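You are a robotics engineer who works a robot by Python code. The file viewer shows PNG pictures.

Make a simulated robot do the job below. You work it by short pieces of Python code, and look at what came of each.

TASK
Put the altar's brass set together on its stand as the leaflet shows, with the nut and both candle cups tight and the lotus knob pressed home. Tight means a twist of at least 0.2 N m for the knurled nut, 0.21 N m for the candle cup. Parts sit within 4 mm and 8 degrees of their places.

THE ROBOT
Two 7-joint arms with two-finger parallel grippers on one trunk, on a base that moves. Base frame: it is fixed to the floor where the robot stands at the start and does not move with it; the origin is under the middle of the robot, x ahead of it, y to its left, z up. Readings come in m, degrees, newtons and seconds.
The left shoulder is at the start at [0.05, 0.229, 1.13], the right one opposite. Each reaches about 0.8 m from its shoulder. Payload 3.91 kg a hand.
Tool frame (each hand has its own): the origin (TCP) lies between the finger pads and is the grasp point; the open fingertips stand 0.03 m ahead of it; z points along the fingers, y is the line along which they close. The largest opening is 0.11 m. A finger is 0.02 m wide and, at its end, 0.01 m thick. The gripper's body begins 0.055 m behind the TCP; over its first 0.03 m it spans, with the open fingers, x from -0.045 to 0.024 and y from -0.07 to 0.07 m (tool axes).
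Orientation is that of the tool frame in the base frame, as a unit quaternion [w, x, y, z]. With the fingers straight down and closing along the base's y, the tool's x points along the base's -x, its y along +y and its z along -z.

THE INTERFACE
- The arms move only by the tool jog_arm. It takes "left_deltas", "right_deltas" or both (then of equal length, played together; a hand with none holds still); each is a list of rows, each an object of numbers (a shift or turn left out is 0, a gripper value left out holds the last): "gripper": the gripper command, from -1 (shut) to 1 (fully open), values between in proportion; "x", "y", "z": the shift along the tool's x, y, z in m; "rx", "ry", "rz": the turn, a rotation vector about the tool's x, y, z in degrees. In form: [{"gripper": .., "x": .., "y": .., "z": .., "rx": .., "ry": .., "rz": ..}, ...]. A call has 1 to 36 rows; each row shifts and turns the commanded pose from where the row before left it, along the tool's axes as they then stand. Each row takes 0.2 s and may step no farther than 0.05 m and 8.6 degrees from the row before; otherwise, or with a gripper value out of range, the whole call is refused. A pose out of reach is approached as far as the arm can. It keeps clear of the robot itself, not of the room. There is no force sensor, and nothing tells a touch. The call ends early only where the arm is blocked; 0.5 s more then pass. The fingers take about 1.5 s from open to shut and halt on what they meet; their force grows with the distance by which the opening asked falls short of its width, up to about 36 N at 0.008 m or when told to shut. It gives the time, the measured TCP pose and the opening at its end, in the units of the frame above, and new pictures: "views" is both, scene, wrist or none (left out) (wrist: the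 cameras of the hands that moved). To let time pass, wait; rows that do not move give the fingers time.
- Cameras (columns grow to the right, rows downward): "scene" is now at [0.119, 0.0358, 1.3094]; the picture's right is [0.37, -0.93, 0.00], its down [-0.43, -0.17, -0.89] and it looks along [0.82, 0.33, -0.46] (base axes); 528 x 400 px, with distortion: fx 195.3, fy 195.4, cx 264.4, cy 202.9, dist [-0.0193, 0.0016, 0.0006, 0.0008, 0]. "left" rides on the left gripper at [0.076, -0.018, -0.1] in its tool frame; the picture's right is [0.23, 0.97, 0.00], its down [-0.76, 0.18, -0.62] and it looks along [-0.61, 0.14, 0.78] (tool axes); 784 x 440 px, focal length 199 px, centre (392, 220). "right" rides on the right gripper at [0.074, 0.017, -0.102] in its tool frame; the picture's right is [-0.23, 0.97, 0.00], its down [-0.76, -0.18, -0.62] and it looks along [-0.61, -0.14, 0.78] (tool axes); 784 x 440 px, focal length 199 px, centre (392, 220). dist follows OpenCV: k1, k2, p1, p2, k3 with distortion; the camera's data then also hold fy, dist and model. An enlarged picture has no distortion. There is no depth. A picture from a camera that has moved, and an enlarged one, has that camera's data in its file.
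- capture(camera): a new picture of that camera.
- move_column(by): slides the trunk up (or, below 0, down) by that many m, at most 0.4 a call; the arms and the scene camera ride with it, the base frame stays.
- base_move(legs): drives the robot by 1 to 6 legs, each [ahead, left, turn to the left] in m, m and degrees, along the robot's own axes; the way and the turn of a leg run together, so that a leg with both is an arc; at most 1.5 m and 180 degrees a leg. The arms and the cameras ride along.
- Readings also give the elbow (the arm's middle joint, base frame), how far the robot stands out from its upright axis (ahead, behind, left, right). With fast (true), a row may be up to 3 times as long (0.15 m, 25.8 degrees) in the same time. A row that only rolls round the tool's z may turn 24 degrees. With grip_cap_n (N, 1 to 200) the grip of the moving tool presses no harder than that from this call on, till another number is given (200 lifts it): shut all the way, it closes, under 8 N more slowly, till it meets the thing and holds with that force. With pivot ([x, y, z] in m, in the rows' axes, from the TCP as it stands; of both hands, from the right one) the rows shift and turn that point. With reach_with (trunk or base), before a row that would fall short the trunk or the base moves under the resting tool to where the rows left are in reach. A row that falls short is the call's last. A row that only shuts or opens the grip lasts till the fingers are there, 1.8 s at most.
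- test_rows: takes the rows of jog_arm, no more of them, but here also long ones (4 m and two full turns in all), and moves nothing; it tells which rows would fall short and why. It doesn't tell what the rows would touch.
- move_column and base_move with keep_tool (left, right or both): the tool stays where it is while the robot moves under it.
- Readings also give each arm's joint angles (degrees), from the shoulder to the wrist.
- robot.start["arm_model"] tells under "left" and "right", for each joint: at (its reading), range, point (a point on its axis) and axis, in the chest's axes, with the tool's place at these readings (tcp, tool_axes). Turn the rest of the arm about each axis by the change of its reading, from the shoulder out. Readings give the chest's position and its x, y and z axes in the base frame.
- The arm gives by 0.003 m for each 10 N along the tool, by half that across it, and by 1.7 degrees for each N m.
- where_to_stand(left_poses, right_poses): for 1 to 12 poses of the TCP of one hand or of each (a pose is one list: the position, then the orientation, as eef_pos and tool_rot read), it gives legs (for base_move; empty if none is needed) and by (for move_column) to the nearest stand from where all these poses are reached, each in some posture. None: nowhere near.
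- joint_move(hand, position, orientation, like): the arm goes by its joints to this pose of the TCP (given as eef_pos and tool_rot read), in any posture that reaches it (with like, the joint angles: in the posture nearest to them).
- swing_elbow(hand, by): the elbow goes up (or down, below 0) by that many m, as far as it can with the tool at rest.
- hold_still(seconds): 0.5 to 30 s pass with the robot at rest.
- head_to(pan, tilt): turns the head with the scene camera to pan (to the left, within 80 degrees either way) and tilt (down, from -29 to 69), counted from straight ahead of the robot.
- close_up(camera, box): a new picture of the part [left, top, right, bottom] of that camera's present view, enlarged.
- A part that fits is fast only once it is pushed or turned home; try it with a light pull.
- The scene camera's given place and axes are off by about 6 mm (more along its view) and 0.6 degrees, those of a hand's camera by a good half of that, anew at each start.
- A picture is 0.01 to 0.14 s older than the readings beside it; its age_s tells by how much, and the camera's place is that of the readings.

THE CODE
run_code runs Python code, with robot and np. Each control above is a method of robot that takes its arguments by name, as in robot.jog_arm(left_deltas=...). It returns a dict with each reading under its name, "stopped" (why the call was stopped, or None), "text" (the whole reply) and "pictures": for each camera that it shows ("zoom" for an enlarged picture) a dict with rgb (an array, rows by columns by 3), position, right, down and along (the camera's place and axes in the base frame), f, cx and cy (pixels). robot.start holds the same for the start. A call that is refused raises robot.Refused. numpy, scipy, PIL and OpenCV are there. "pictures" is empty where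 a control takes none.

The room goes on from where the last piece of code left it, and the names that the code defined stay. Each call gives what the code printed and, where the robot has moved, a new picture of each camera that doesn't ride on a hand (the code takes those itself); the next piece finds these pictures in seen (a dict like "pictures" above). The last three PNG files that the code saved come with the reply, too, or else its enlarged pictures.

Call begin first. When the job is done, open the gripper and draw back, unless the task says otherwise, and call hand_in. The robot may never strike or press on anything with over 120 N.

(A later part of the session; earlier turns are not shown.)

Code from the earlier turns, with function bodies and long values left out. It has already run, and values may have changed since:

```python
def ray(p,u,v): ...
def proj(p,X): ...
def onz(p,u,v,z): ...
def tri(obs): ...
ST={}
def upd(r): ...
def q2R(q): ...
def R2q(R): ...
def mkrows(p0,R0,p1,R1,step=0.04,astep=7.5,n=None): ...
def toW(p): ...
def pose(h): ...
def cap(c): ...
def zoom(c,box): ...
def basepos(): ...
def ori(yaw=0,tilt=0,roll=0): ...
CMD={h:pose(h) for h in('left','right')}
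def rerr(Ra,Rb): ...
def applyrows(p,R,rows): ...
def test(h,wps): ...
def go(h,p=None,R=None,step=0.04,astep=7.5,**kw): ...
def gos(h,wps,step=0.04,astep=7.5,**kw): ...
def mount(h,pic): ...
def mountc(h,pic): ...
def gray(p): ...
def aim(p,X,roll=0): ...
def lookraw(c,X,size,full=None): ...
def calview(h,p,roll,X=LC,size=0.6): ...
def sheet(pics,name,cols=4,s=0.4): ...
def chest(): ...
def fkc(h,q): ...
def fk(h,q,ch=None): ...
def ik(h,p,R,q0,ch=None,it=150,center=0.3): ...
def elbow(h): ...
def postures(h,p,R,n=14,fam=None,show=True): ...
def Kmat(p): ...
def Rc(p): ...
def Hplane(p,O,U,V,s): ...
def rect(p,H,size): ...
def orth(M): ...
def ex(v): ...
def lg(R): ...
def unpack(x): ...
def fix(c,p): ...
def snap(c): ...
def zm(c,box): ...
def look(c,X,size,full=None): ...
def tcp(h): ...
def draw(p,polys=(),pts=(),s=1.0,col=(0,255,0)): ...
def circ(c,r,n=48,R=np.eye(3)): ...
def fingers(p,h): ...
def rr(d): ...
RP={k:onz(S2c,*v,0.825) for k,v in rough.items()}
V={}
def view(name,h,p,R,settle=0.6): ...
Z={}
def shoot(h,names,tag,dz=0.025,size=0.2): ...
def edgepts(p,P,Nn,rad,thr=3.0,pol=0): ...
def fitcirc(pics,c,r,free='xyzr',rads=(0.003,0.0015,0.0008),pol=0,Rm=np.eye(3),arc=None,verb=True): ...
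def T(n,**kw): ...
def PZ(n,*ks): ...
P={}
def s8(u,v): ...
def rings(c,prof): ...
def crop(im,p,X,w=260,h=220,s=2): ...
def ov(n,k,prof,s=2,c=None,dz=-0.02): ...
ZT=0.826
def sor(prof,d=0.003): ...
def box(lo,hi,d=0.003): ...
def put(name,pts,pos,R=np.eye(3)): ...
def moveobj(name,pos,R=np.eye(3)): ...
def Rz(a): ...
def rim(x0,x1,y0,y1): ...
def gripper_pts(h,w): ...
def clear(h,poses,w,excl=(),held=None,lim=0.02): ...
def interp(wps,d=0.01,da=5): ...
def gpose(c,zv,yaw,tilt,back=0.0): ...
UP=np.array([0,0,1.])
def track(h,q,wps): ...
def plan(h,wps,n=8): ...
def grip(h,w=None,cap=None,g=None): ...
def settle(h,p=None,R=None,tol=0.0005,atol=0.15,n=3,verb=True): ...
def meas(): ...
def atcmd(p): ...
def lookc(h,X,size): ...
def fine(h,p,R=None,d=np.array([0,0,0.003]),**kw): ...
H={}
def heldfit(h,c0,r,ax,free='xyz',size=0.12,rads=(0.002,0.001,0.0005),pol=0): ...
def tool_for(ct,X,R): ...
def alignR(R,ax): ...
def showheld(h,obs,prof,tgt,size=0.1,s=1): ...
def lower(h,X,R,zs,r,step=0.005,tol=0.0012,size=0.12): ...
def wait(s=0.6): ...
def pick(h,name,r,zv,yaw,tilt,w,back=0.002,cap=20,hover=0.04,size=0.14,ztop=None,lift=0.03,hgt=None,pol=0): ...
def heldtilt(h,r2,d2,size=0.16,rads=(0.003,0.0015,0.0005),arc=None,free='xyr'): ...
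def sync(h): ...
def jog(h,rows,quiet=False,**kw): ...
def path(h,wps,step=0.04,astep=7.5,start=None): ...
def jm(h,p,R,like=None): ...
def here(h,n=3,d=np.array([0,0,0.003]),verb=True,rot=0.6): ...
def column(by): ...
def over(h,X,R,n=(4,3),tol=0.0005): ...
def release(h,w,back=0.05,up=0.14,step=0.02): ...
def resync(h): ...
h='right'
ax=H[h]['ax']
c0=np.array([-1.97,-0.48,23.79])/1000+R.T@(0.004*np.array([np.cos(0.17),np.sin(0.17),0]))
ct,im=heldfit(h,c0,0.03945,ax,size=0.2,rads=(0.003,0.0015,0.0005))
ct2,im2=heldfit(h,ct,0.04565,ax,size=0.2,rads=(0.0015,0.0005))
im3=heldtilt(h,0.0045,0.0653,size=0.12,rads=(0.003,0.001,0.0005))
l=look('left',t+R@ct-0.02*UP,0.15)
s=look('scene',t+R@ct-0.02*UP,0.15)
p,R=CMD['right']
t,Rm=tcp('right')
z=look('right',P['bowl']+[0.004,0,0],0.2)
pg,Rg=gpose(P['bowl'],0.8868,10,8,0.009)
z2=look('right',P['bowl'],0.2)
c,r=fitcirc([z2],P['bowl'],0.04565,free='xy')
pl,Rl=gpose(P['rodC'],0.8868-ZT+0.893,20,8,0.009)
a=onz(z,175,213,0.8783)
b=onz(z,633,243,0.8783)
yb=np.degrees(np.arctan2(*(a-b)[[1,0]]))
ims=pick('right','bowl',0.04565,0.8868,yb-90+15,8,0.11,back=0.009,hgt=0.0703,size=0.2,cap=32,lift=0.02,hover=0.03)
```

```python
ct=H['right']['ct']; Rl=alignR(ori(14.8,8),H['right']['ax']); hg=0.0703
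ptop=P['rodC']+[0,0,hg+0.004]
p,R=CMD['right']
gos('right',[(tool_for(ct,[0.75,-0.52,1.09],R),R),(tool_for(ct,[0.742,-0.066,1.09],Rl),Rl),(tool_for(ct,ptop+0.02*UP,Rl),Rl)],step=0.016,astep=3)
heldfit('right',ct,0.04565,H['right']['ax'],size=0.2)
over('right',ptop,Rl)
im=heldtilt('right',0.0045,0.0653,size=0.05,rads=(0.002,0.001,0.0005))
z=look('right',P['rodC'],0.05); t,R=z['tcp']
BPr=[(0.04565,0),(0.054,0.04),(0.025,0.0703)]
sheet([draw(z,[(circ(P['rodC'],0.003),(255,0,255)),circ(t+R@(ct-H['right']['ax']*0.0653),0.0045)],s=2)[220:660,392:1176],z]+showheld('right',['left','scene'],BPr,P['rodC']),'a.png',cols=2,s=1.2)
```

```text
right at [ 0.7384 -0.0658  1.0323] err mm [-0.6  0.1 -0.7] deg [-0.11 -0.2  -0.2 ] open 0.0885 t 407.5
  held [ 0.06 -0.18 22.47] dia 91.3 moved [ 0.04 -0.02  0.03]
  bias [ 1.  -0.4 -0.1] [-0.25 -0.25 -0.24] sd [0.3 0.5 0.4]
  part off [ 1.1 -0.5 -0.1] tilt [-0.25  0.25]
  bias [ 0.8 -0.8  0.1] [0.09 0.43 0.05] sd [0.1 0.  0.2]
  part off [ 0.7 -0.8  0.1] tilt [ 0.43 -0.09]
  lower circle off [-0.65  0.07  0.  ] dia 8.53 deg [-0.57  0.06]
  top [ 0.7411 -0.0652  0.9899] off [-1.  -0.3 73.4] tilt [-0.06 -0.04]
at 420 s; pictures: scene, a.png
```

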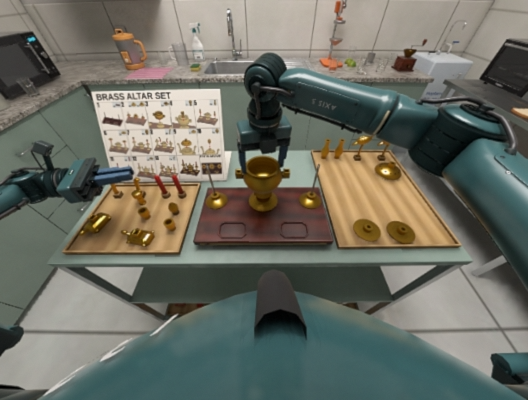

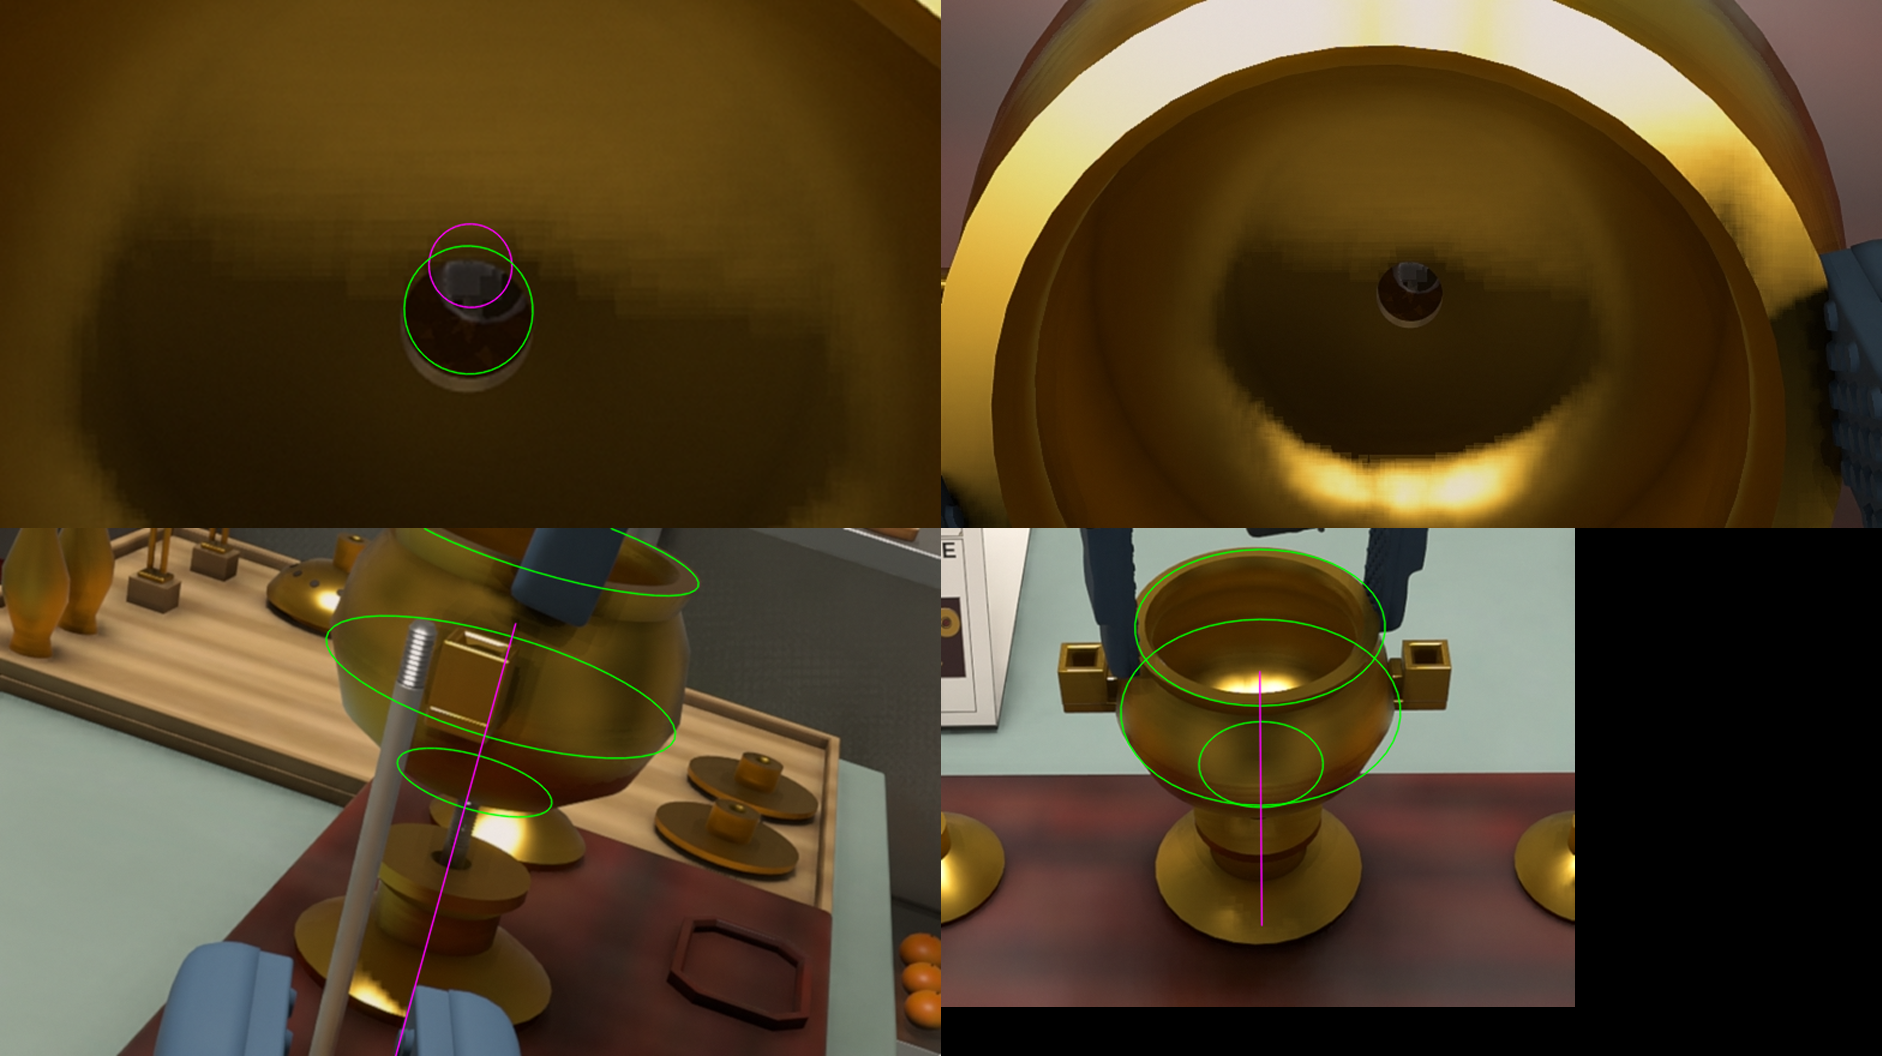

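```python
X=P['rodC']+[0.0005,-0.0003,0]
zt=P['rodC'][2]+hg
ims=lower('right',X,Rl,[zt-0.002,zt-0.007],0.04565,size=0.2,step=0.003)
z=look('right',P['rodC'],0.05)
im=heldtilt('right',0.0045,0.0653,size=0.05,rads=(0.002,0.001,0.0005))
sheet([draw(z,s=2)[220:660,392:1176],im],'a.png',cols=2,s=1.2)
```

```text
right at [ 0.7379 -0.065   1.0074] err mm [-1.6  1.3  0.4] deg [ 0.11 -0.09  0.04] open 0.0885 t 421.5
  held [ 0.07 -0.19 22.41] dia 91.3 moved [ 0.04 -0.01  0.09]
  top [ 0.7411 -0.0647  0.9844] off [-1.5  0.5 -0.3]
right at [ 0.7389 -0.0655  1.0031] err mm [-0.6  0.8  1.1] deg [ 0.11 -0.09  0.04] open 0.0885 t 422.8
  held [ 0.07 -0.19 22.39] dia 91.3 moved [ 0.04 -0.01  0.12]
  top [ 0.7422 -0.0649  0.98  ] off [-0.3  0.3  0.2]
  lower circle off [-0.64  0.01  0.  ] dia 8.57 deg [-0.56  0.01]
at 423 s; pictures: scene, a.png
```

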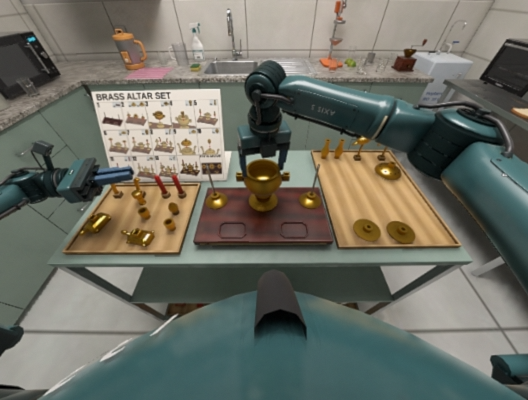

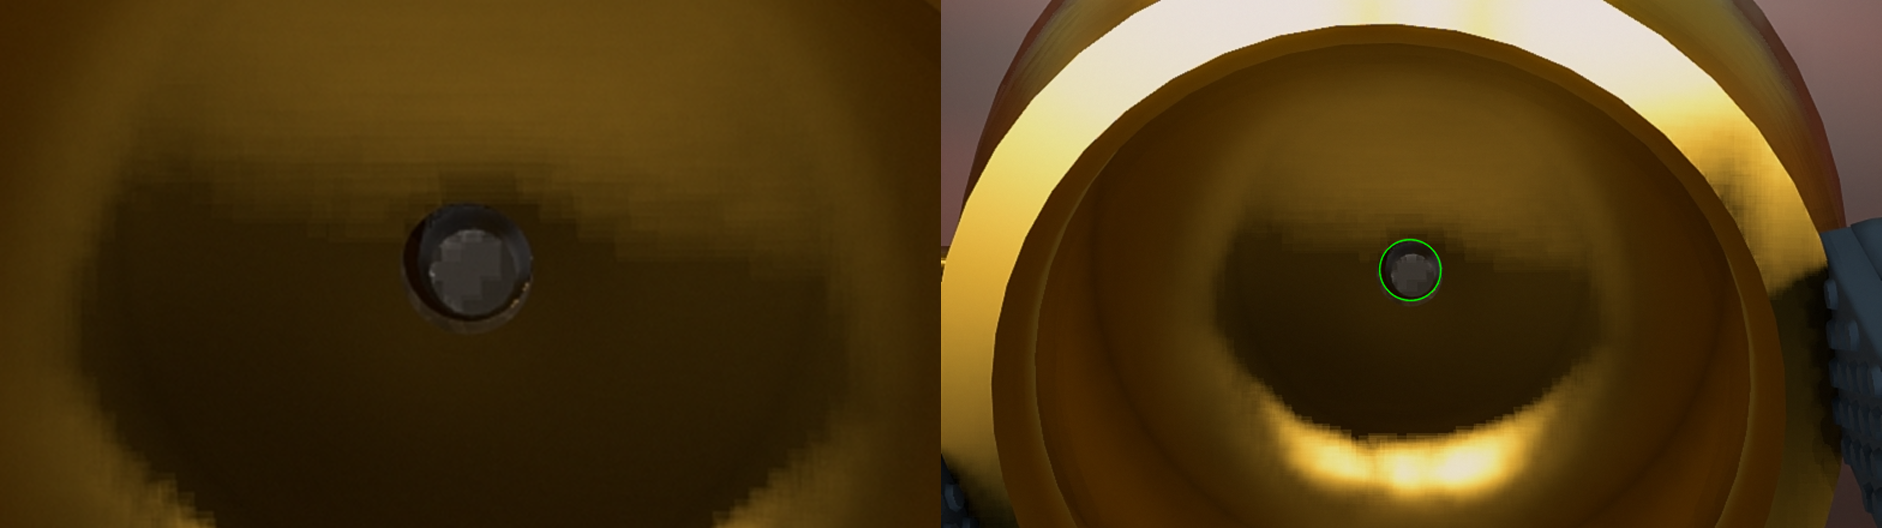

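```python
zf=0.893+hg
ims=lower('right',X,Rl,[zt-0.014,zf+0.003,zf,zf-0.0015],0.04565,size=0.2,step=0.003)
t,R=tcp('right'); ok=(t+R@ct)[2]<zf+0.002; print(ok)
if ok:
    release('right',0.11,back=0.03,up=0.05,step=0.01); moveobj('bowl',[P['rodC'][0],P['rodC'][1],0.893],Rz(0))
z=look('right',[0.742,-0.065,0.95],0.18); s=look('scene',[0.742,-0.065,0.95],0.15); l=look('left',[0.742,-0.065,0.93],0.15)
c,r=fitcirc([z,s],[0.742,-0.065,zf],0.04565,free='xyz')
sheet([ims[-1],z,l,s],'a.png',cols=2,s=1.2)
```

```text
right at [ 0.7382 -0.0669  0.9955] err mm [-1.3 -0.7  0.5] deg [ 0.11 -0.09  0.04] open 0.0885 t 424.2
  held [ 0.06 -0.2  22.42] dia 91.3 moved [ 0.03 -0.    0.08]
  top [ 0.7415 -0.0656  0.9727] off [-1.1 -0.4 -0. ]
right at [ 0.7391 -0.0659  0.987 ] err mm [-0.4  0.3 -1.6] deg [ 0.11 -0.09  0.04] open 0.0885 t 425.6
  held [ 0.06 -0.2  22.42] dia 91.3 moved [ 0.03 -0.    0.08]
  top [ 0.7419 -0.0649  0.965 ] off [-0.6  0.4 -1.3]
right at [ 0.738  -0.066   0.9864] err mm [-1.5  0.2  0.8] deg [ 0.11 -0.09  0.04] open 0.0885 t 426.6
  held [ 0.06 -0.2  22.42] dia 91.3 moved [ 0.03 -0.    0.09]
  top [ 0.7408 -0.0646  0.9633] off [-1.7  0.7 -0. ]
right at [ 0.7379 -0.0654  0.9849] err mm [-1.6  0.9  0.8] deg [ 0.11 -0.09  0.04] open 0.0885 t 427.7
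  held [ 0.06 -0.2  22.41] dia 91.3 moved [ 0.03 -0.    0.09]
  top [ 0.7413 -0.0647  0.9621] off [-1.3  0.5  0.3]
True
right opening 0.11 None
right at [ 0.7328 -0.0673  1.0633] err mm [-2.5  0.  -0.5] deg [ 0.11 -0.09  0.04] open 0.11 t 431.6
circ [ 0.7415 -0.0652  0.9615] dia 91.3 med 0.08 n 108
at 432 s; pictures: scene, a.png
```

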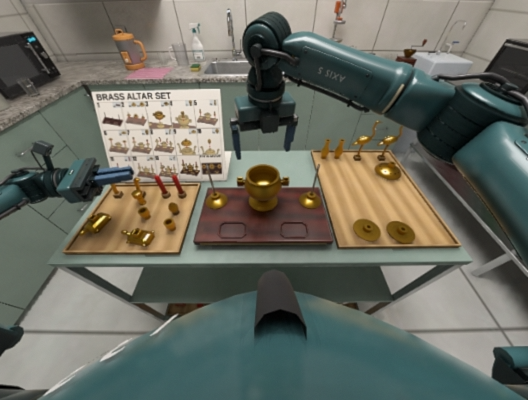

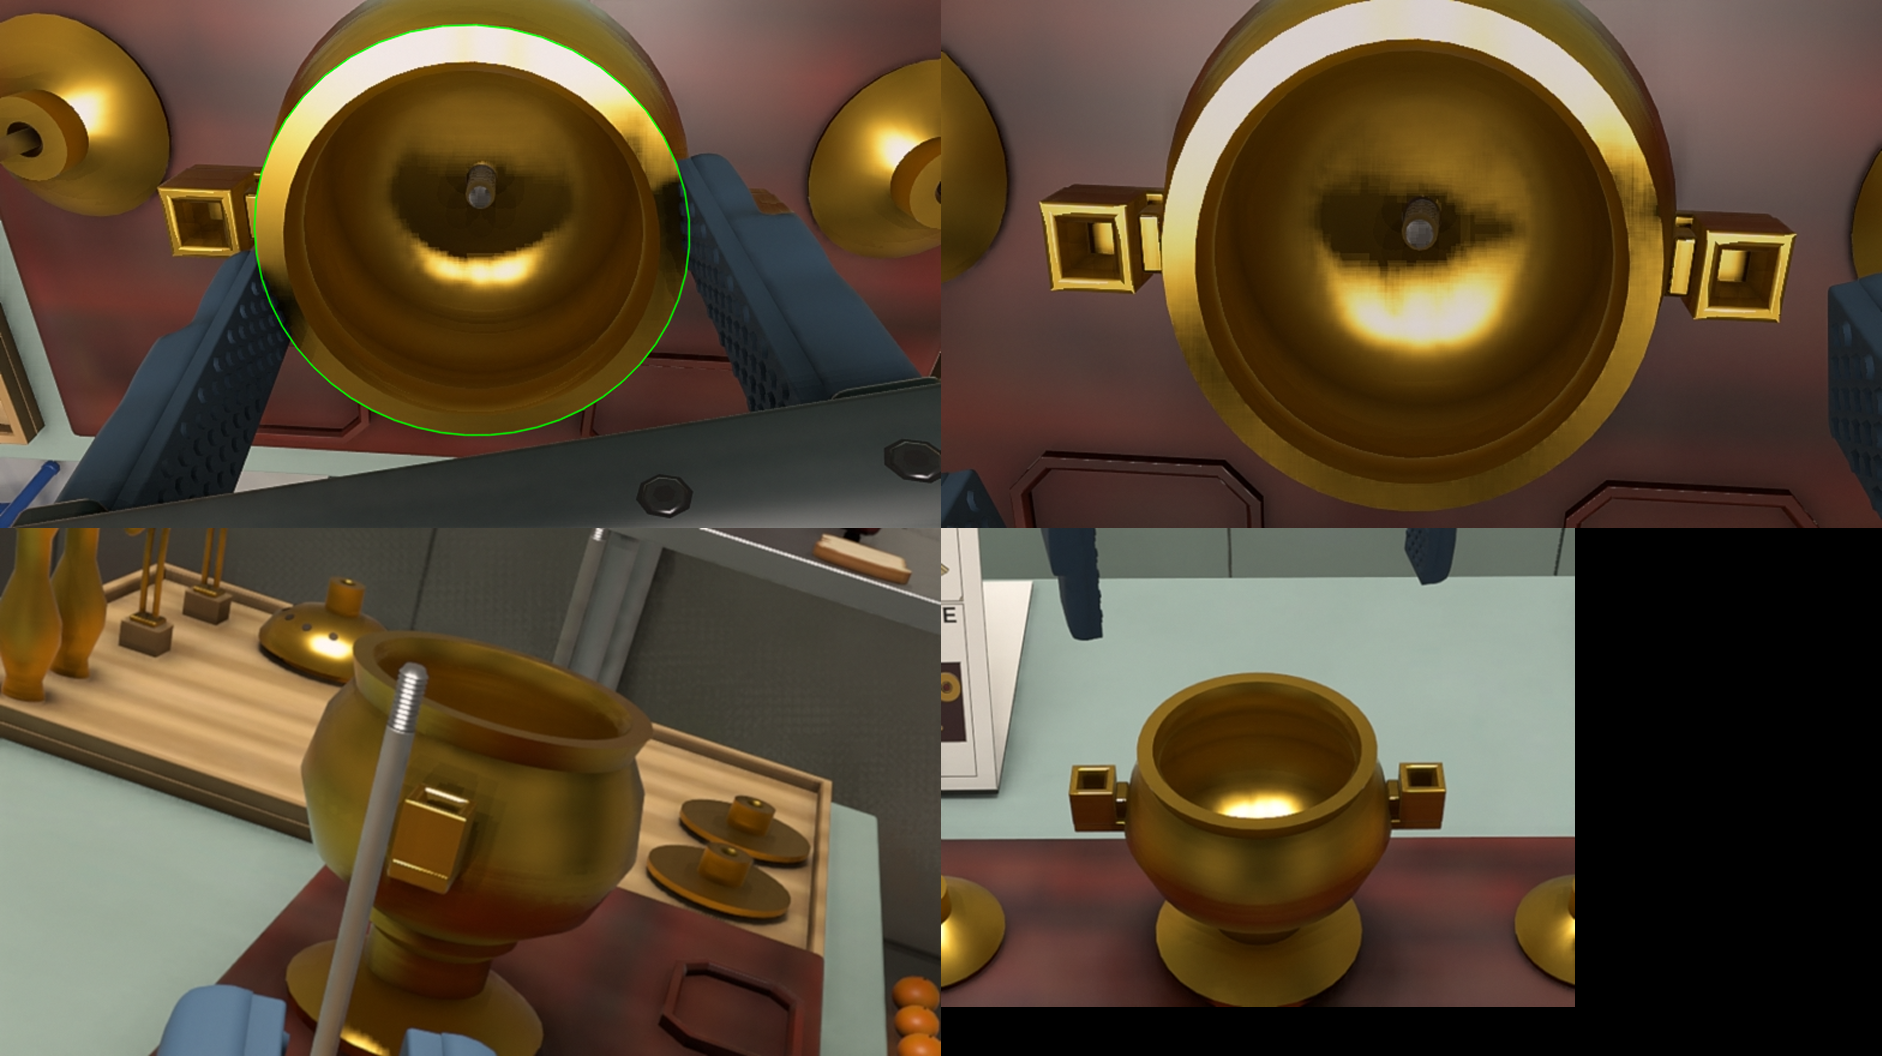

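```python
a=onz(z,122.5,206,0.9435); b=onz(z,667,229,0.9435); print(a,b,np.degrees(np.arctan2(*(a-b)[[1,0]])))
gos('right',[((0.73,-0.07,1.1),None),((0.66,-0.40,1.1),ori(10,30))]); 
LT=['turt1','turt2','cup1','cup2','lotus','nut','ear1','ear2','cand1','cand2']
p,R=CMD['left']; go('left',p+0.08*UP); grip('left',0.11)
print(test('left',[((0.72,0.3,1.03),ori(0,35))]))
res=plan('left',[(np.array([0.72,0.3,1.05]),ori(0,35)),(np.array([0.76,0.34,0.9]),ori(0,5)),(np.array([0.74,-0.065,1.08]),ori(-30,0)),(np.array([0.74,-0.065,0.96]),ori(-30,0))])
print(ST['left_joint angles'])
```

```text
[ 0.7413 -0.0007  0.9435] [ 0.7414 -0.1292  0.9435] 90.02485813300969
right at [ 0.6596 -0.4017  1.1009] err mm [-0.4 -1.7  0.9] deg [ 0.07 -0.16  0.16] open 0.11 t 434.6
left at [0.7008 0.2889 1.0805] err mm [ 1.1 -2.   0.1] deg [ 0.14  0.11 -0.16] open 0.0103 t 435.4
left opening 0.11 None
every row is in reach
margin 21 [  87.   77.  -78.  112. -108.   70.   38.] -> [  94.    8. -100.   69.  -83.   83.   30.] elbow z 1.13
margin 19 [  64.   74.  -52.  112. -112.   76.   35.] -> [ 93.   9. -98.  69. -84.  84.  30.] elbow z 1.1
margin 8 [  72.   75.  -61.  112.   70.  -73. -144.] -> [  91.    9.  -94.   69.   92.  -87. -150.] elbow z 1.11
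margin -197 [  64.  -22.   52.  112.  -38. -110.  120.] -> [  50.  -23.   -5.   70.  -16. -115.  166.] elbow z 1.0
[51.2, 73.9, -53.8, 76.5, -10.6, 75.3, -93.3]
at 437 s; pictures: scene
```

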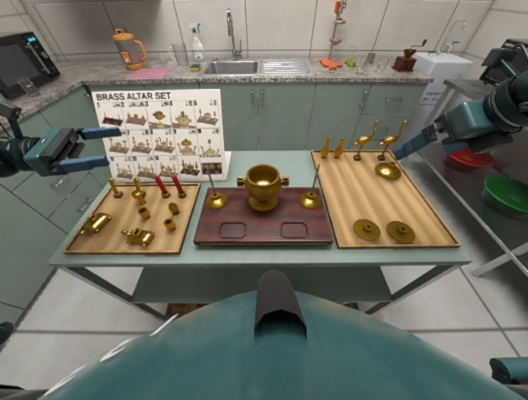

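```python
p1=np.array([0.70,0.30,1.08]); 
go('left',p1,ori(-20,50)); jm('left',(0.70,0.30,1.06),ori(0,35),[87,77,-78,112,-108,70,38])
def shoot(h,names,tag,dz=0.03,size=0.14):
    f=snap(h)
    for n in names:
        X=RP[n]+[0,0,dz*(1.6 if n[:3] in('ear','can') else 1)]
        uv=proj(f,X); Hh,Wd=f['rgb'].shape[:2]
        if (X-f['position'])@f['along']>0.02 and 0<uv[0]<Wd and 0<uv[1]<(Hh if h=='scene' else 260):
            Z.setdefault(n,{})[tag]=look(h,X,size,f)
for tag,p,R in [('l1',(0.72,0.30,1.0),ori(0,35)),('l2',(0.62,0.30,0.97),ori(0,40)),('l3',(0.70,0.42,0.98),ori(-25,45)),('l4',(0.68,0.22,1.0),ori(20,35)),('l5',(0.78,0.33,1.02),ori(0,25))]:
    print(clear('left',interp([CMD['left'],(np.array(p),R)]),0.11))
    if view(tag,'left',p,R) is not None: shoot('left',LT,tag)
sheet([V[k] for k in('l1','l2','l3','l4','l5') if k in V],'a.png',cols=2,s=1.2)
print({n:list(Z[n]) for n in LT})
```

```text
left at [0.7007 0.2989 1.08  ] err mm [ 0.7 -1.1  0. ] deg [-0.32 -0.22  0.18] open 0.11 t 439.3
left jm [0.7003 0.3015 1.0593] [ 0.3  1.5 -0.7] [-0.08  0.08 -0.07] [71.3, 79.2, -61.8, 116.1, -109.6, 72.1, 37.7] None t 440.9
{}
left at [0.72   0.3006 1.0011] err mm [0.  0.6 1.1] deg [-0.19  0.1  -0.11] open 0.11 t 441.7
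{}
left at [0.6208 0.2993 0.971 ] err mm [ 0.8 -0.7  1. ] deg [ 0.17  0.03 -0.1 ] open 0.11 t 443.3
{}
left at [0.7017 0.4193 0.9792] err mm [ 1.7 -0.7 -0.8] deg [-0.36 -0.03 -0.  ] open 0.11 t 445.1
{}
left at [0.6801 0.2204 0.9982] err mm [ 0.1  0.4 -1.8] deg [ 0.38 -0.17 -0.03] open 0.11 t 447.5
{}
left at [0.7805 0.3275 1.0221] err mm [ 0.5 -2.5  2.1] deg [-0.39  0.19 -0.05] open 0.11 t 449.3
{'turt1': ['s', 'l1', 'l2', 'l3', 'l4', 'l5'], 'turt2': ['s', 'l2', 'l3', 'l4'], 'cup1': ['s', 'l1', 'l2', 'l3', 'l4', 'l5'], 'cup2': ['s', 'l1', 'l2', 'l3', 'l4'], 'lotus': ['s', 'l1', 'l2', 'l3', 'l4', 'l5'], 'nut': ['s', 'l1', 'l2', 'l3', 'l4', 'l5'], 'ear1': ['s', 'l1', 'l2', 'l3', 'l4', 'l5'], 'ear2': ['s', 'l1', 'l2', 'l3', 'l4', 'l5'], 'cand1': ['s', 'l1', 'l2', 'l3', 'l4', 'l5'], 'cand2': ['s', 'l1', 'l2', 'l3', 'l4', 'l5']}
at 450 s; pictures: scene, a.png
```

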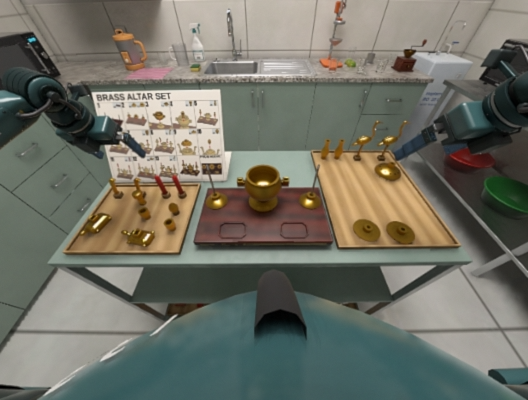

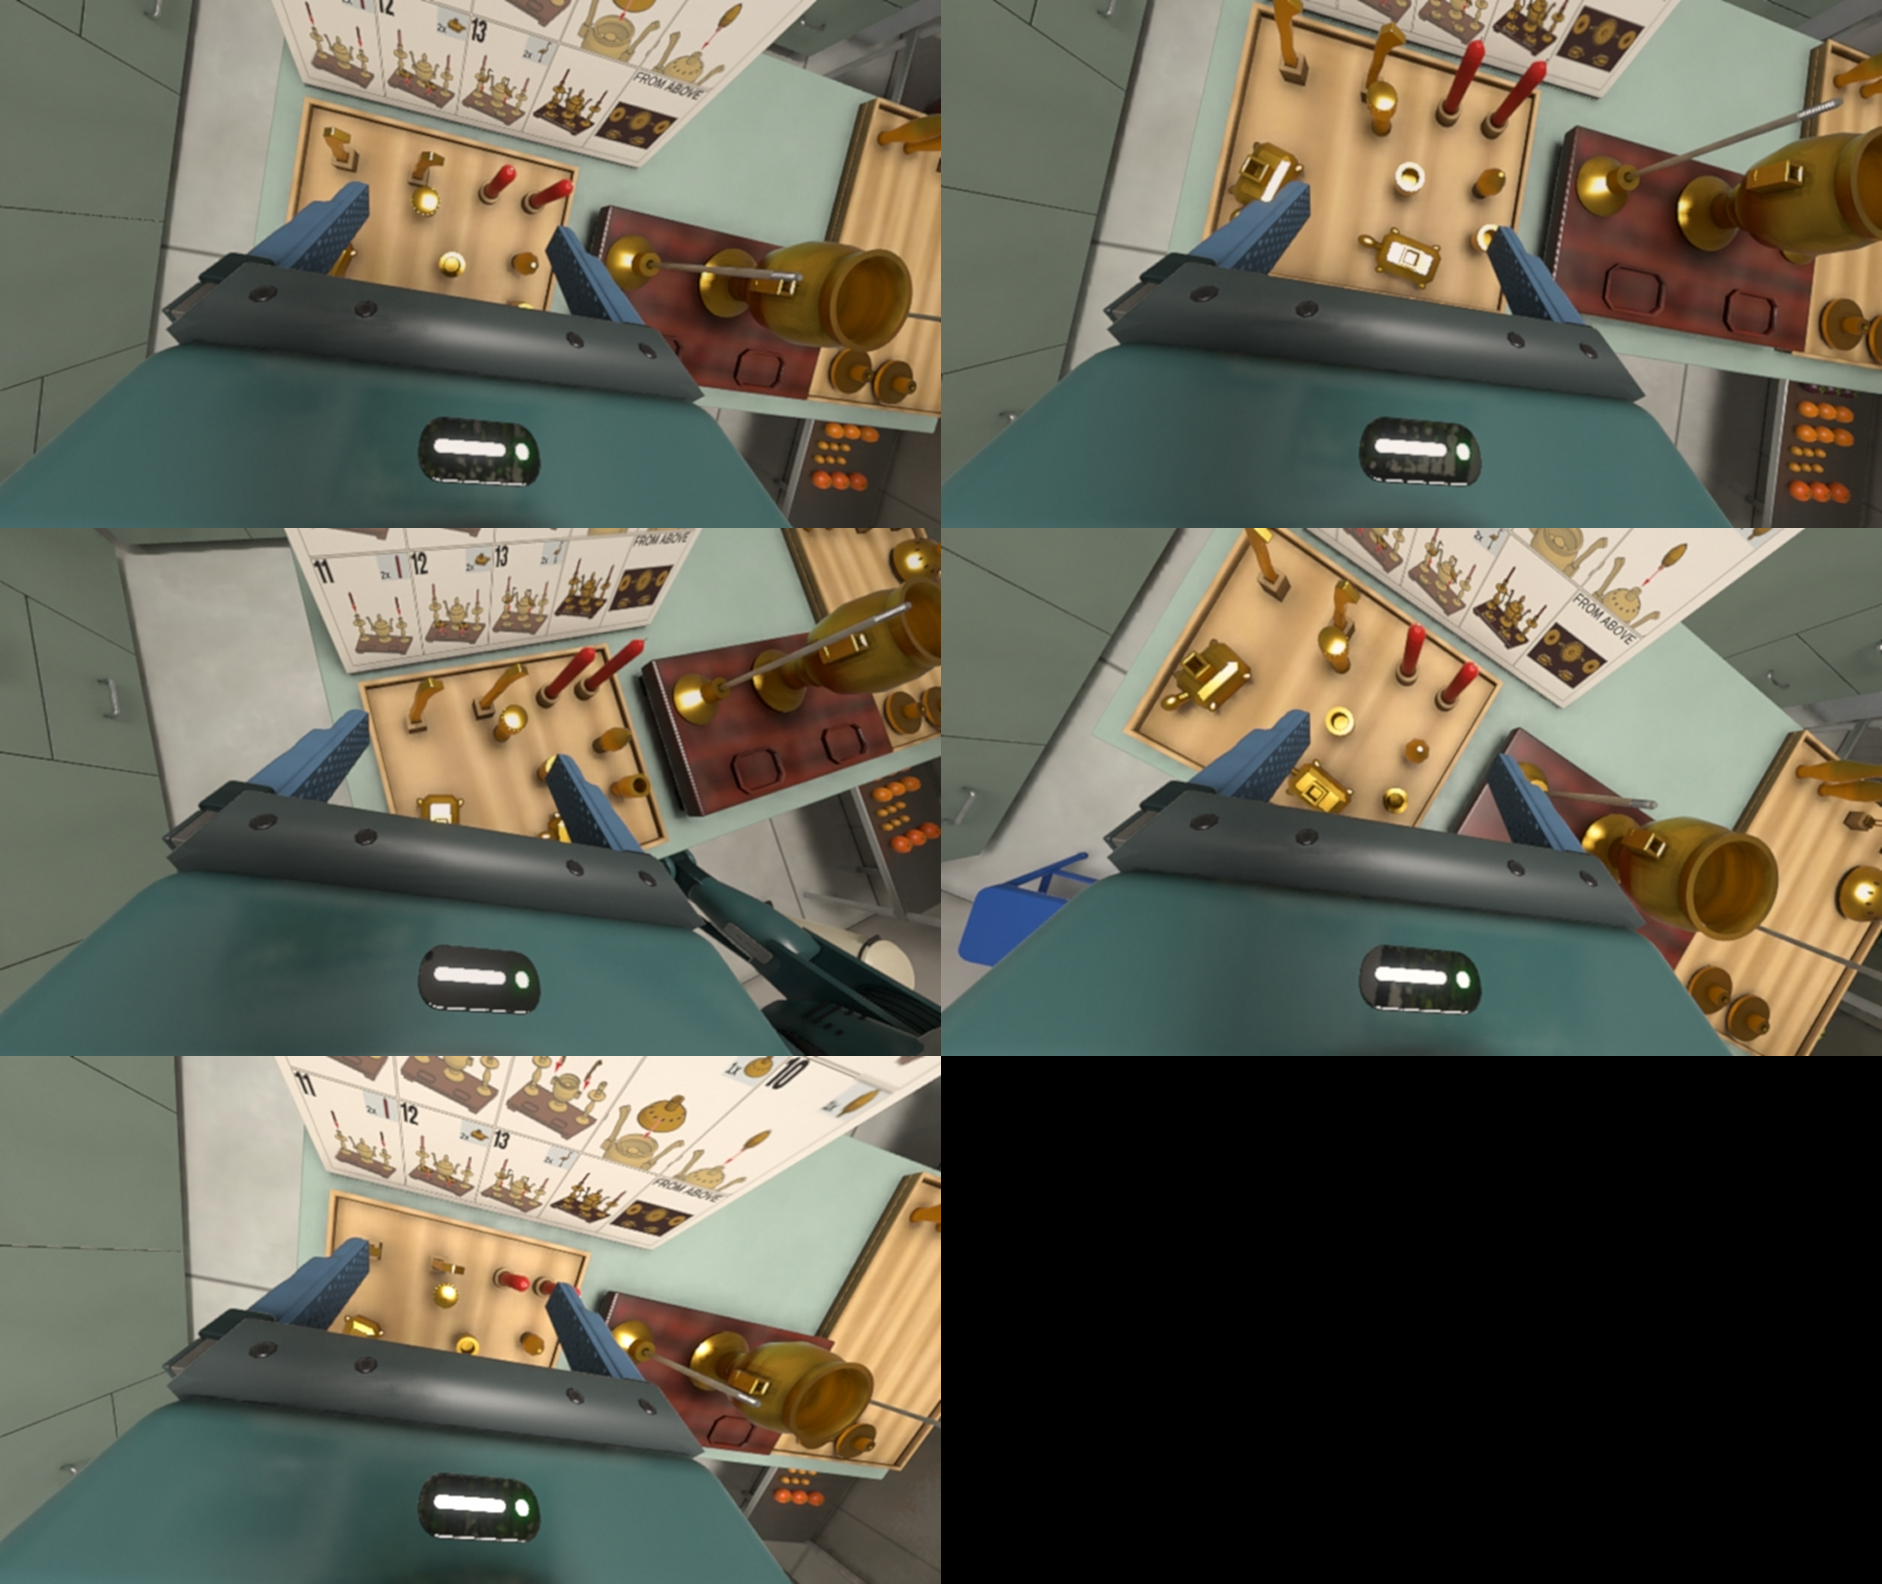

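```python
def cc(p,w=440): 
    im=p['rgb']; x0=(im.shape[1]-w)//2; return im[:,x0:x0+w]
sheet([cc(Z['nut'][k]) for k in('l1','l2','l3','l4')]+[cc(Z['cup1'][k]) for k in('l1','l2','l4','s')]+[cc(Z['cup2'][k]) for k in('l2','l3','l4')]+[cc(Z['nut']['s'])],'a.png',cols=4,s=1)
```

```text
at 450 s; pictures: a.png
```

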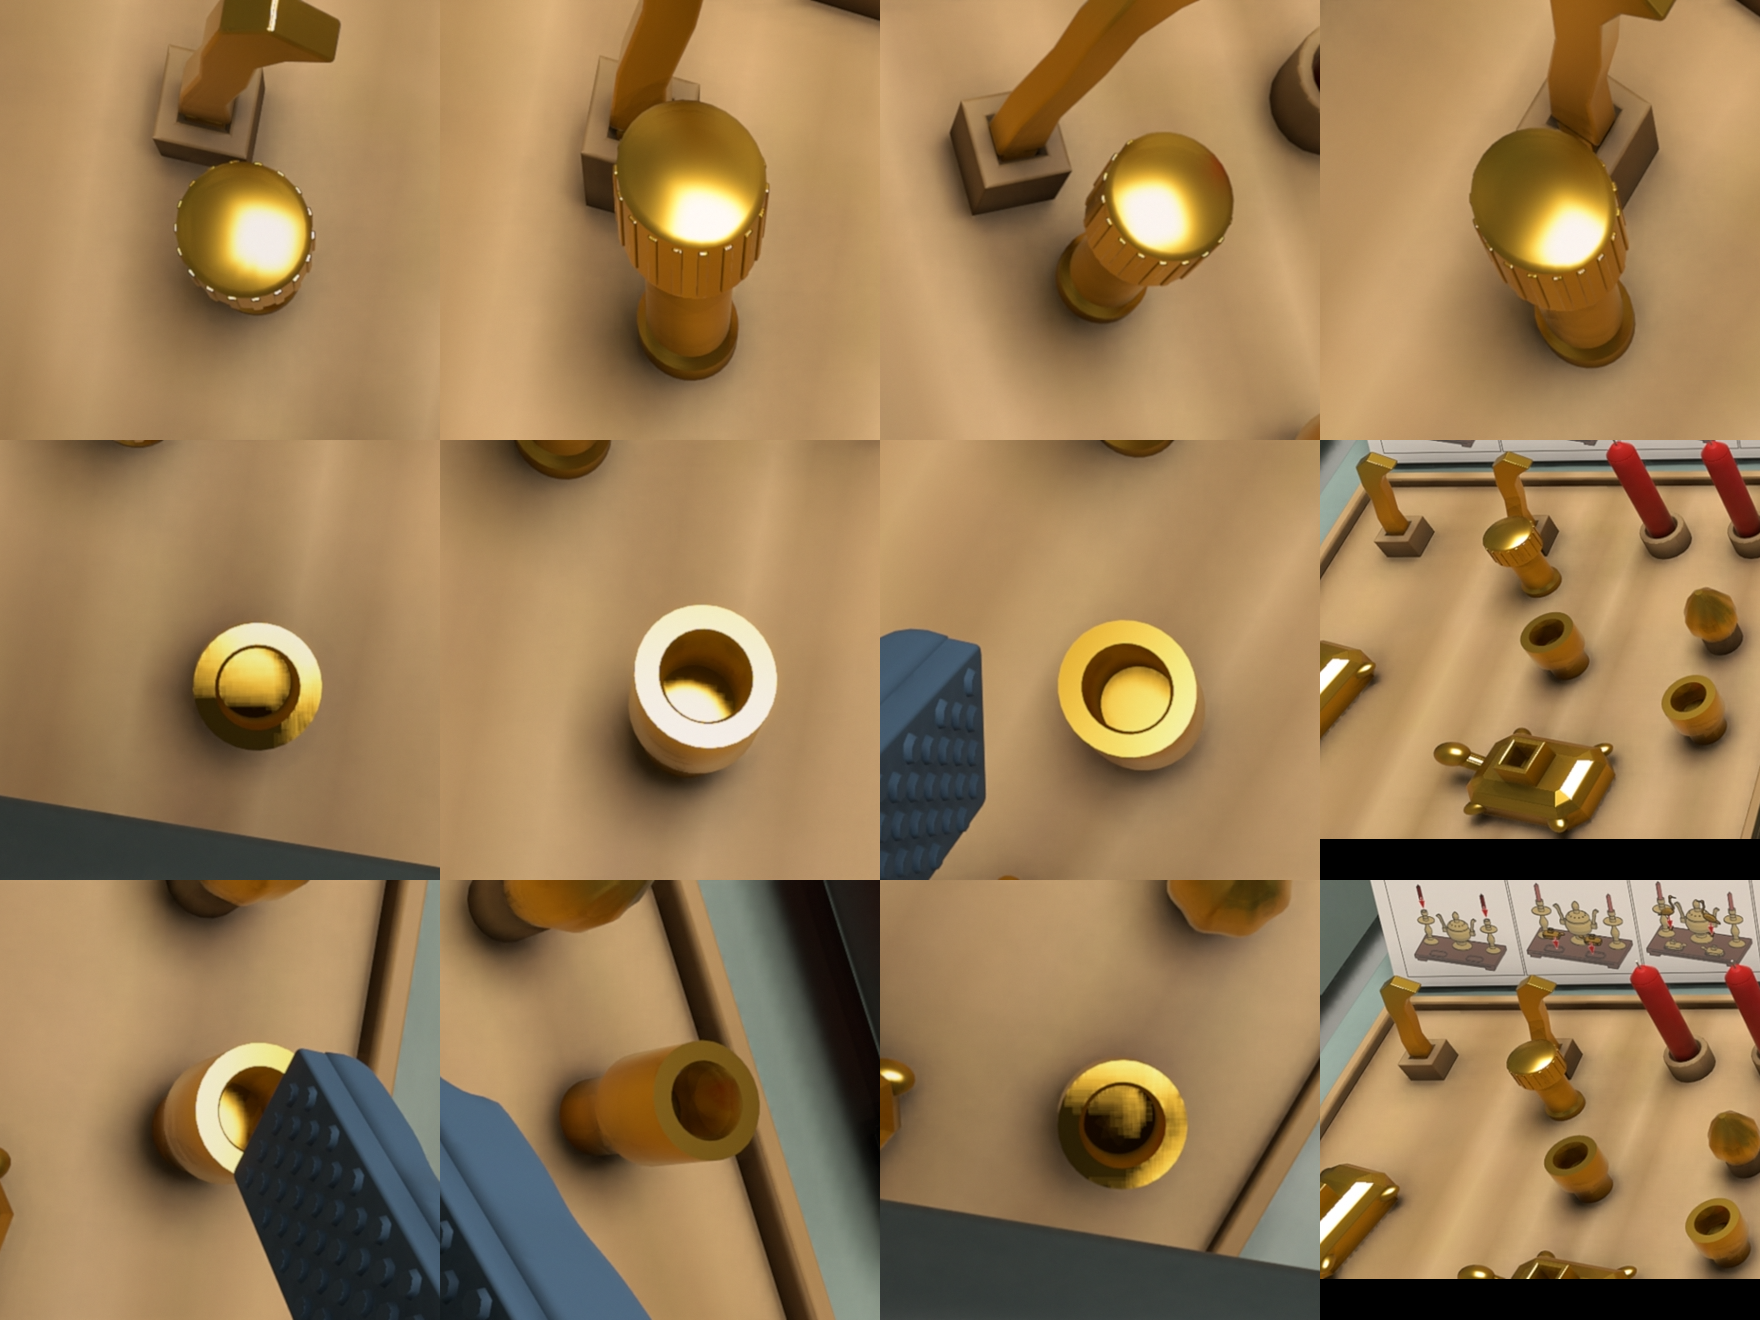

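```python
c=T('nut',l1=(244+172,229),l2=(691-440+172,174),l3=(1171-880+172,194),l4=(1543-1320+172,199))
pics=PZ('nut','l1','l2','l3','l4')
cn,rn=fitcirc(pics,c,0.014,rads=(0.0015,0.0008)); P['nut']=cn
cb_,rb=fitcirc(PZ('nut','l2','l3','l4'),[cn[0],cn[1],0.829],0.011,rads=(0.002,0.001),arc=(0.0,1.1))
c=T('cup1',l1=(258+172,686-440),l2=(705-440+172,676-440),l4=(1128-880+172,688-440)); pics=PZ('cup1','l1','l2','l4')
P['cup1'],r=fitcirc(pics,c,0.013,rads=(0.0015,0.0008)); fitcirc(pics,P['cup1'],0.0085,rads=(0.0015,0.0008))
c=T('cup2',l3=(707-440+172,1100-880),l4=(1123-880+172,1124-880)); pics=PZ('cup2','l3','l4')
P['cup2'],r=fitcirc(pics,c,0.013,rads=(0.0015,0.0008))
NP=[(rn,cn[2]),(0.0145,cn[2]-0.016),(0.009,cn[2]-0.018),(0.009,0.833),(0.011,0.830),(0.011,ZT)]
CP=[(0.013,P['cup2'][2]),(0.013,P['cup2'][2]-0.018),(0.0095,ZT+0.012),(0.0095,ZT)]
sheet([draw(Z['nut']['l2'],rings(cn,NP),s=1.5)[:,300:900],draw(Z['nut']['l3'],rings(cn,NP),s=1.5)[:,300:900],draw(Z['cup2']['l3'],rings(P['cup2'],CP),s=1.5)[:,300:900]],'a.png',cols=3,s=1)
sheet([cc(Z['lotus'][k]) for k in('l1','l2','l3','l4')]+[cc(Z['cand1'][k]) for k in('l1','l2','l3','l5')]+[cc(Z['cand2'][k]) for k in('l1','l2','l3','l4')],'b.png',cols=4,s=1)
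```

```text
nut [0.7622 0.3345 0.876 ] [0.2 0.2 0.4 0.5]
circ [0.762  0.3346 0.8758] dia 26.9 med 0.21 n 251
circ [0.7622 0.3337 0.8283] dia 21.8 med 0.12 n 105
cup1 [0.7025 0.296  0.8607] [0.4 0.2 0.4]
circ [0.7026 0.2958 0.8603] dia 28.0 med 0.08 n 211
circ [0.7025 0.2958 0.8612] dia 18.0 med 0.13 n 198
cup2 [0.6595 0.2045 0.8609] [0.5 0.5]
circ [0.6598 0.2043 0.8606] dia 27.8 med 0.08 n 127
at 450 s; pictures: a.png, b.png
```

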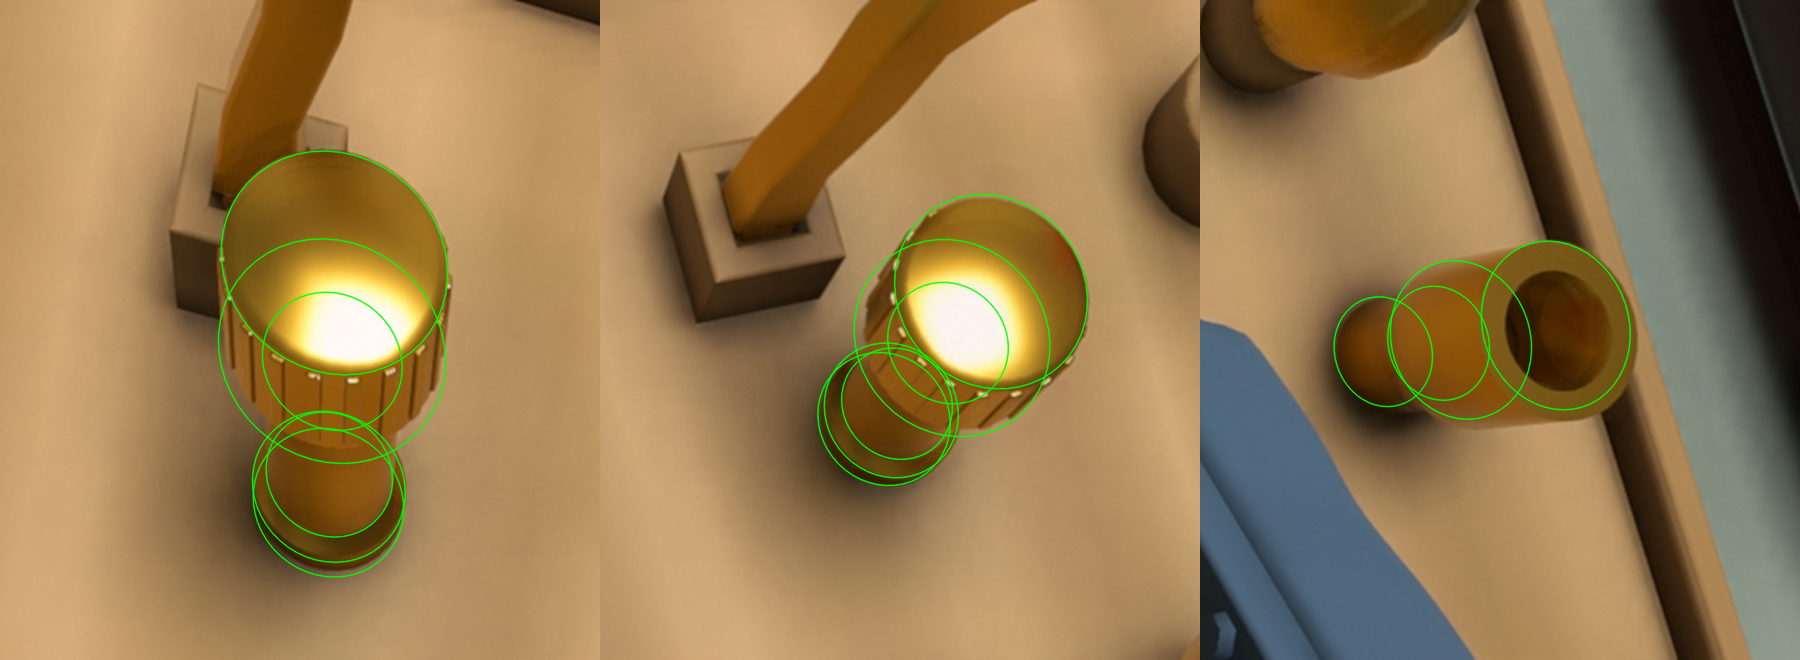

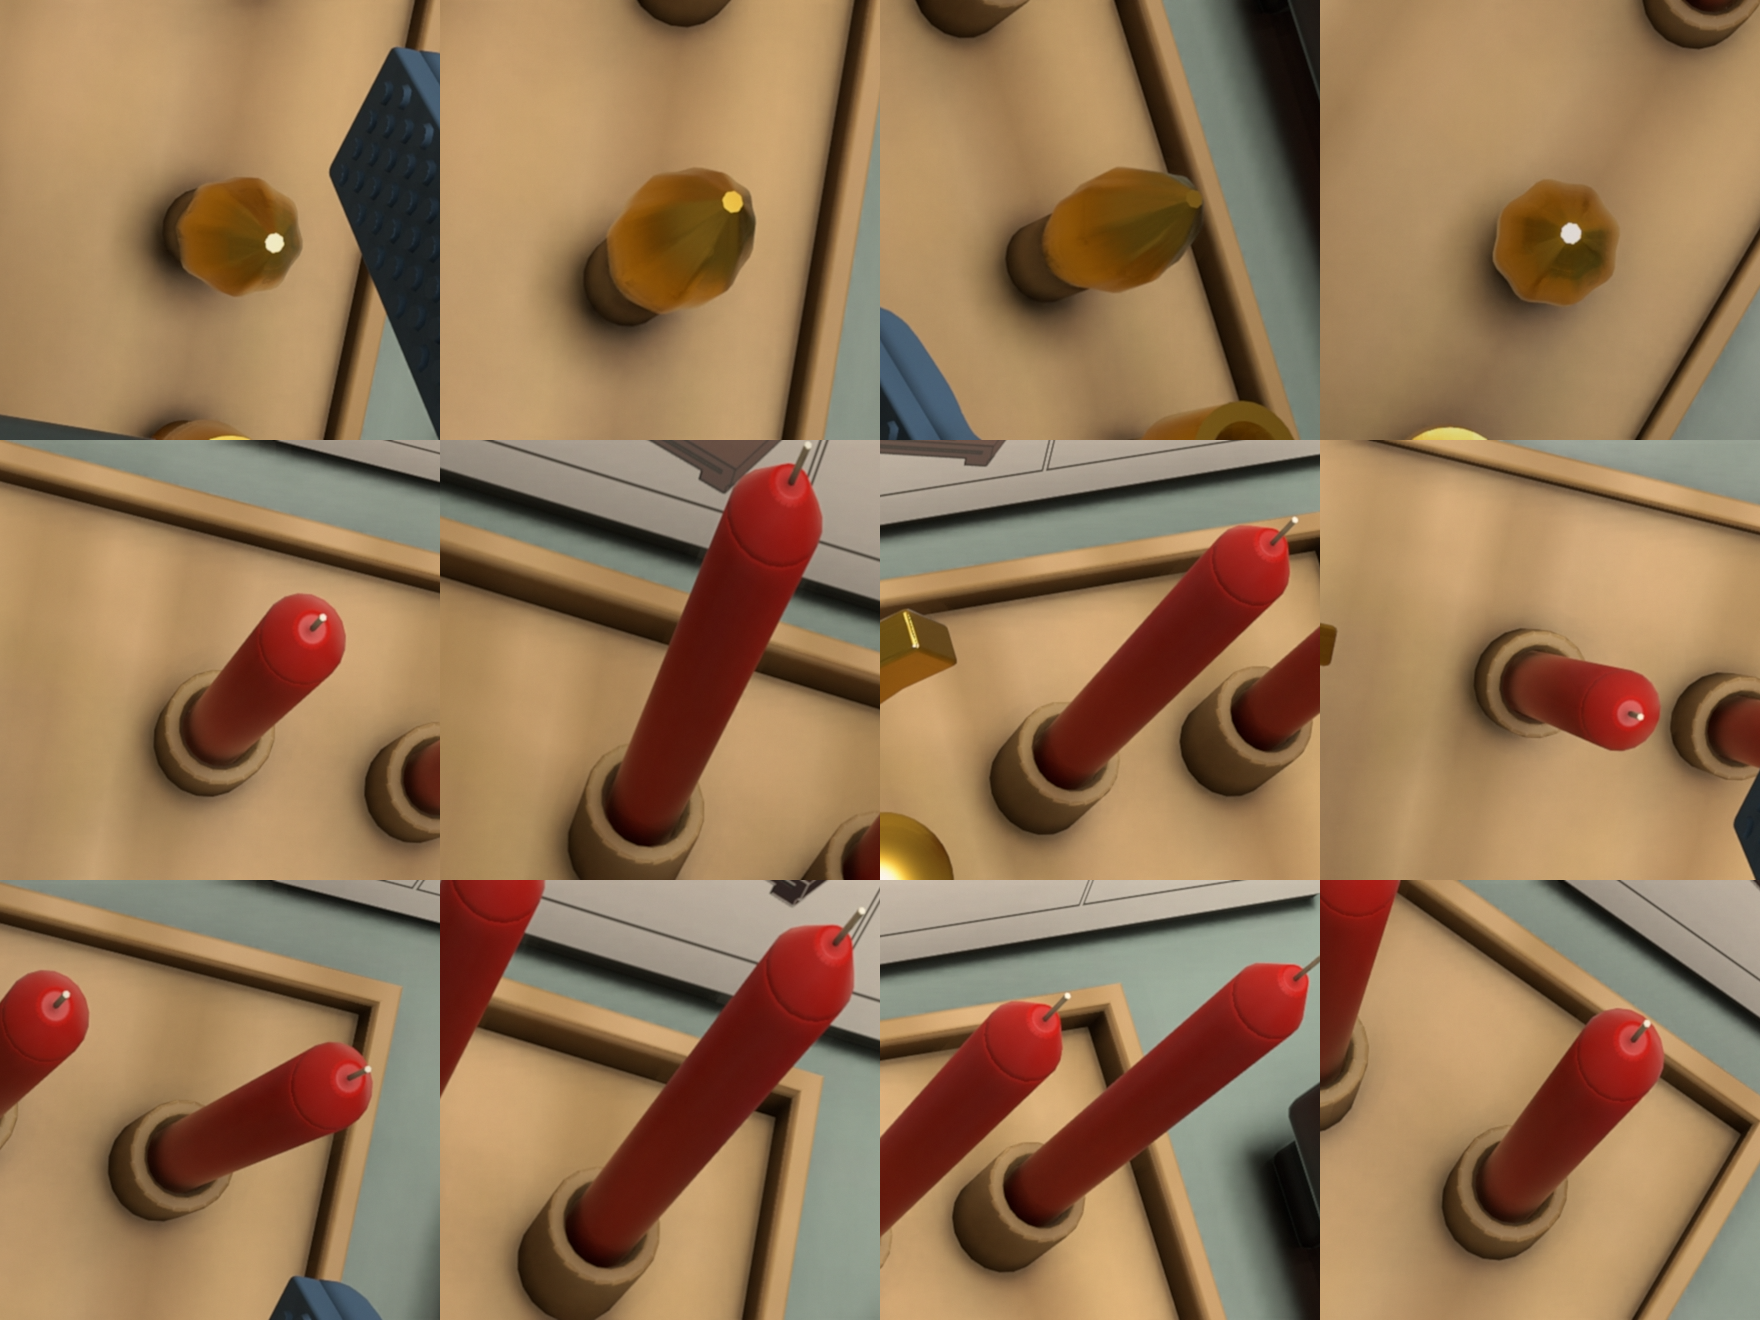

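```python
def cell(u,v): return (u%440+172,v%440)
P['lotus']=T('lotus',l1=cell(274,243),l2=cell(732,202),l3=cell(1193,200),l4=cell(1571,233))
P['cand1']=T('cand1',l1=cell(323,618),l2=cell(807,445),l3=cell(1295,520),l5=cell(1640,717))
T('cand1',l1=cell(312,629),l2=cell(792,484),l3=cell(1271,545),l5=cell(1629,714))
P['cand2']=T('cand2',l1=cell(368,1069),l2=cell(862,911),l4=cell(1647,1023))
for n in('cand1','cand2'): fitcirc(PZ(n,'l1','l3','l4'),[P[n][0],P[n][1],0.838],0.0135,rads=(0.002,0.001),arc=(0,1.1))
sheet([Z['ear1'][k] for k in('l1','l3','l4')]+[Z['ear2'][k] for k in('l1','l3','l5')]+[Z['turt1']['l4'],Z['turt2']['l2']],'a.png',cols=2,s=1)
```

```text
lotus [0.7186 0.2111 0.8749] [0.2 0.4 0.7 0.4]
cand1 [0.7932 0.2657 0.923 ] [0.3 0.3 0.3 0.2]
cand1 [0.7933 0.2657 0.9167] [0.3 0.3 0.5 0.2]
cand2 [0.7935 0.2107 0.9228] [0.1 0.3 0.1]
circ [0.7935 0.2652 0.8321] dia 26.8 med 0.16 n 74
circ [0.7931 0.2107 0.8336] dia 26.9 med 0.18 n 70
at 450 s; pictures: a.png
```

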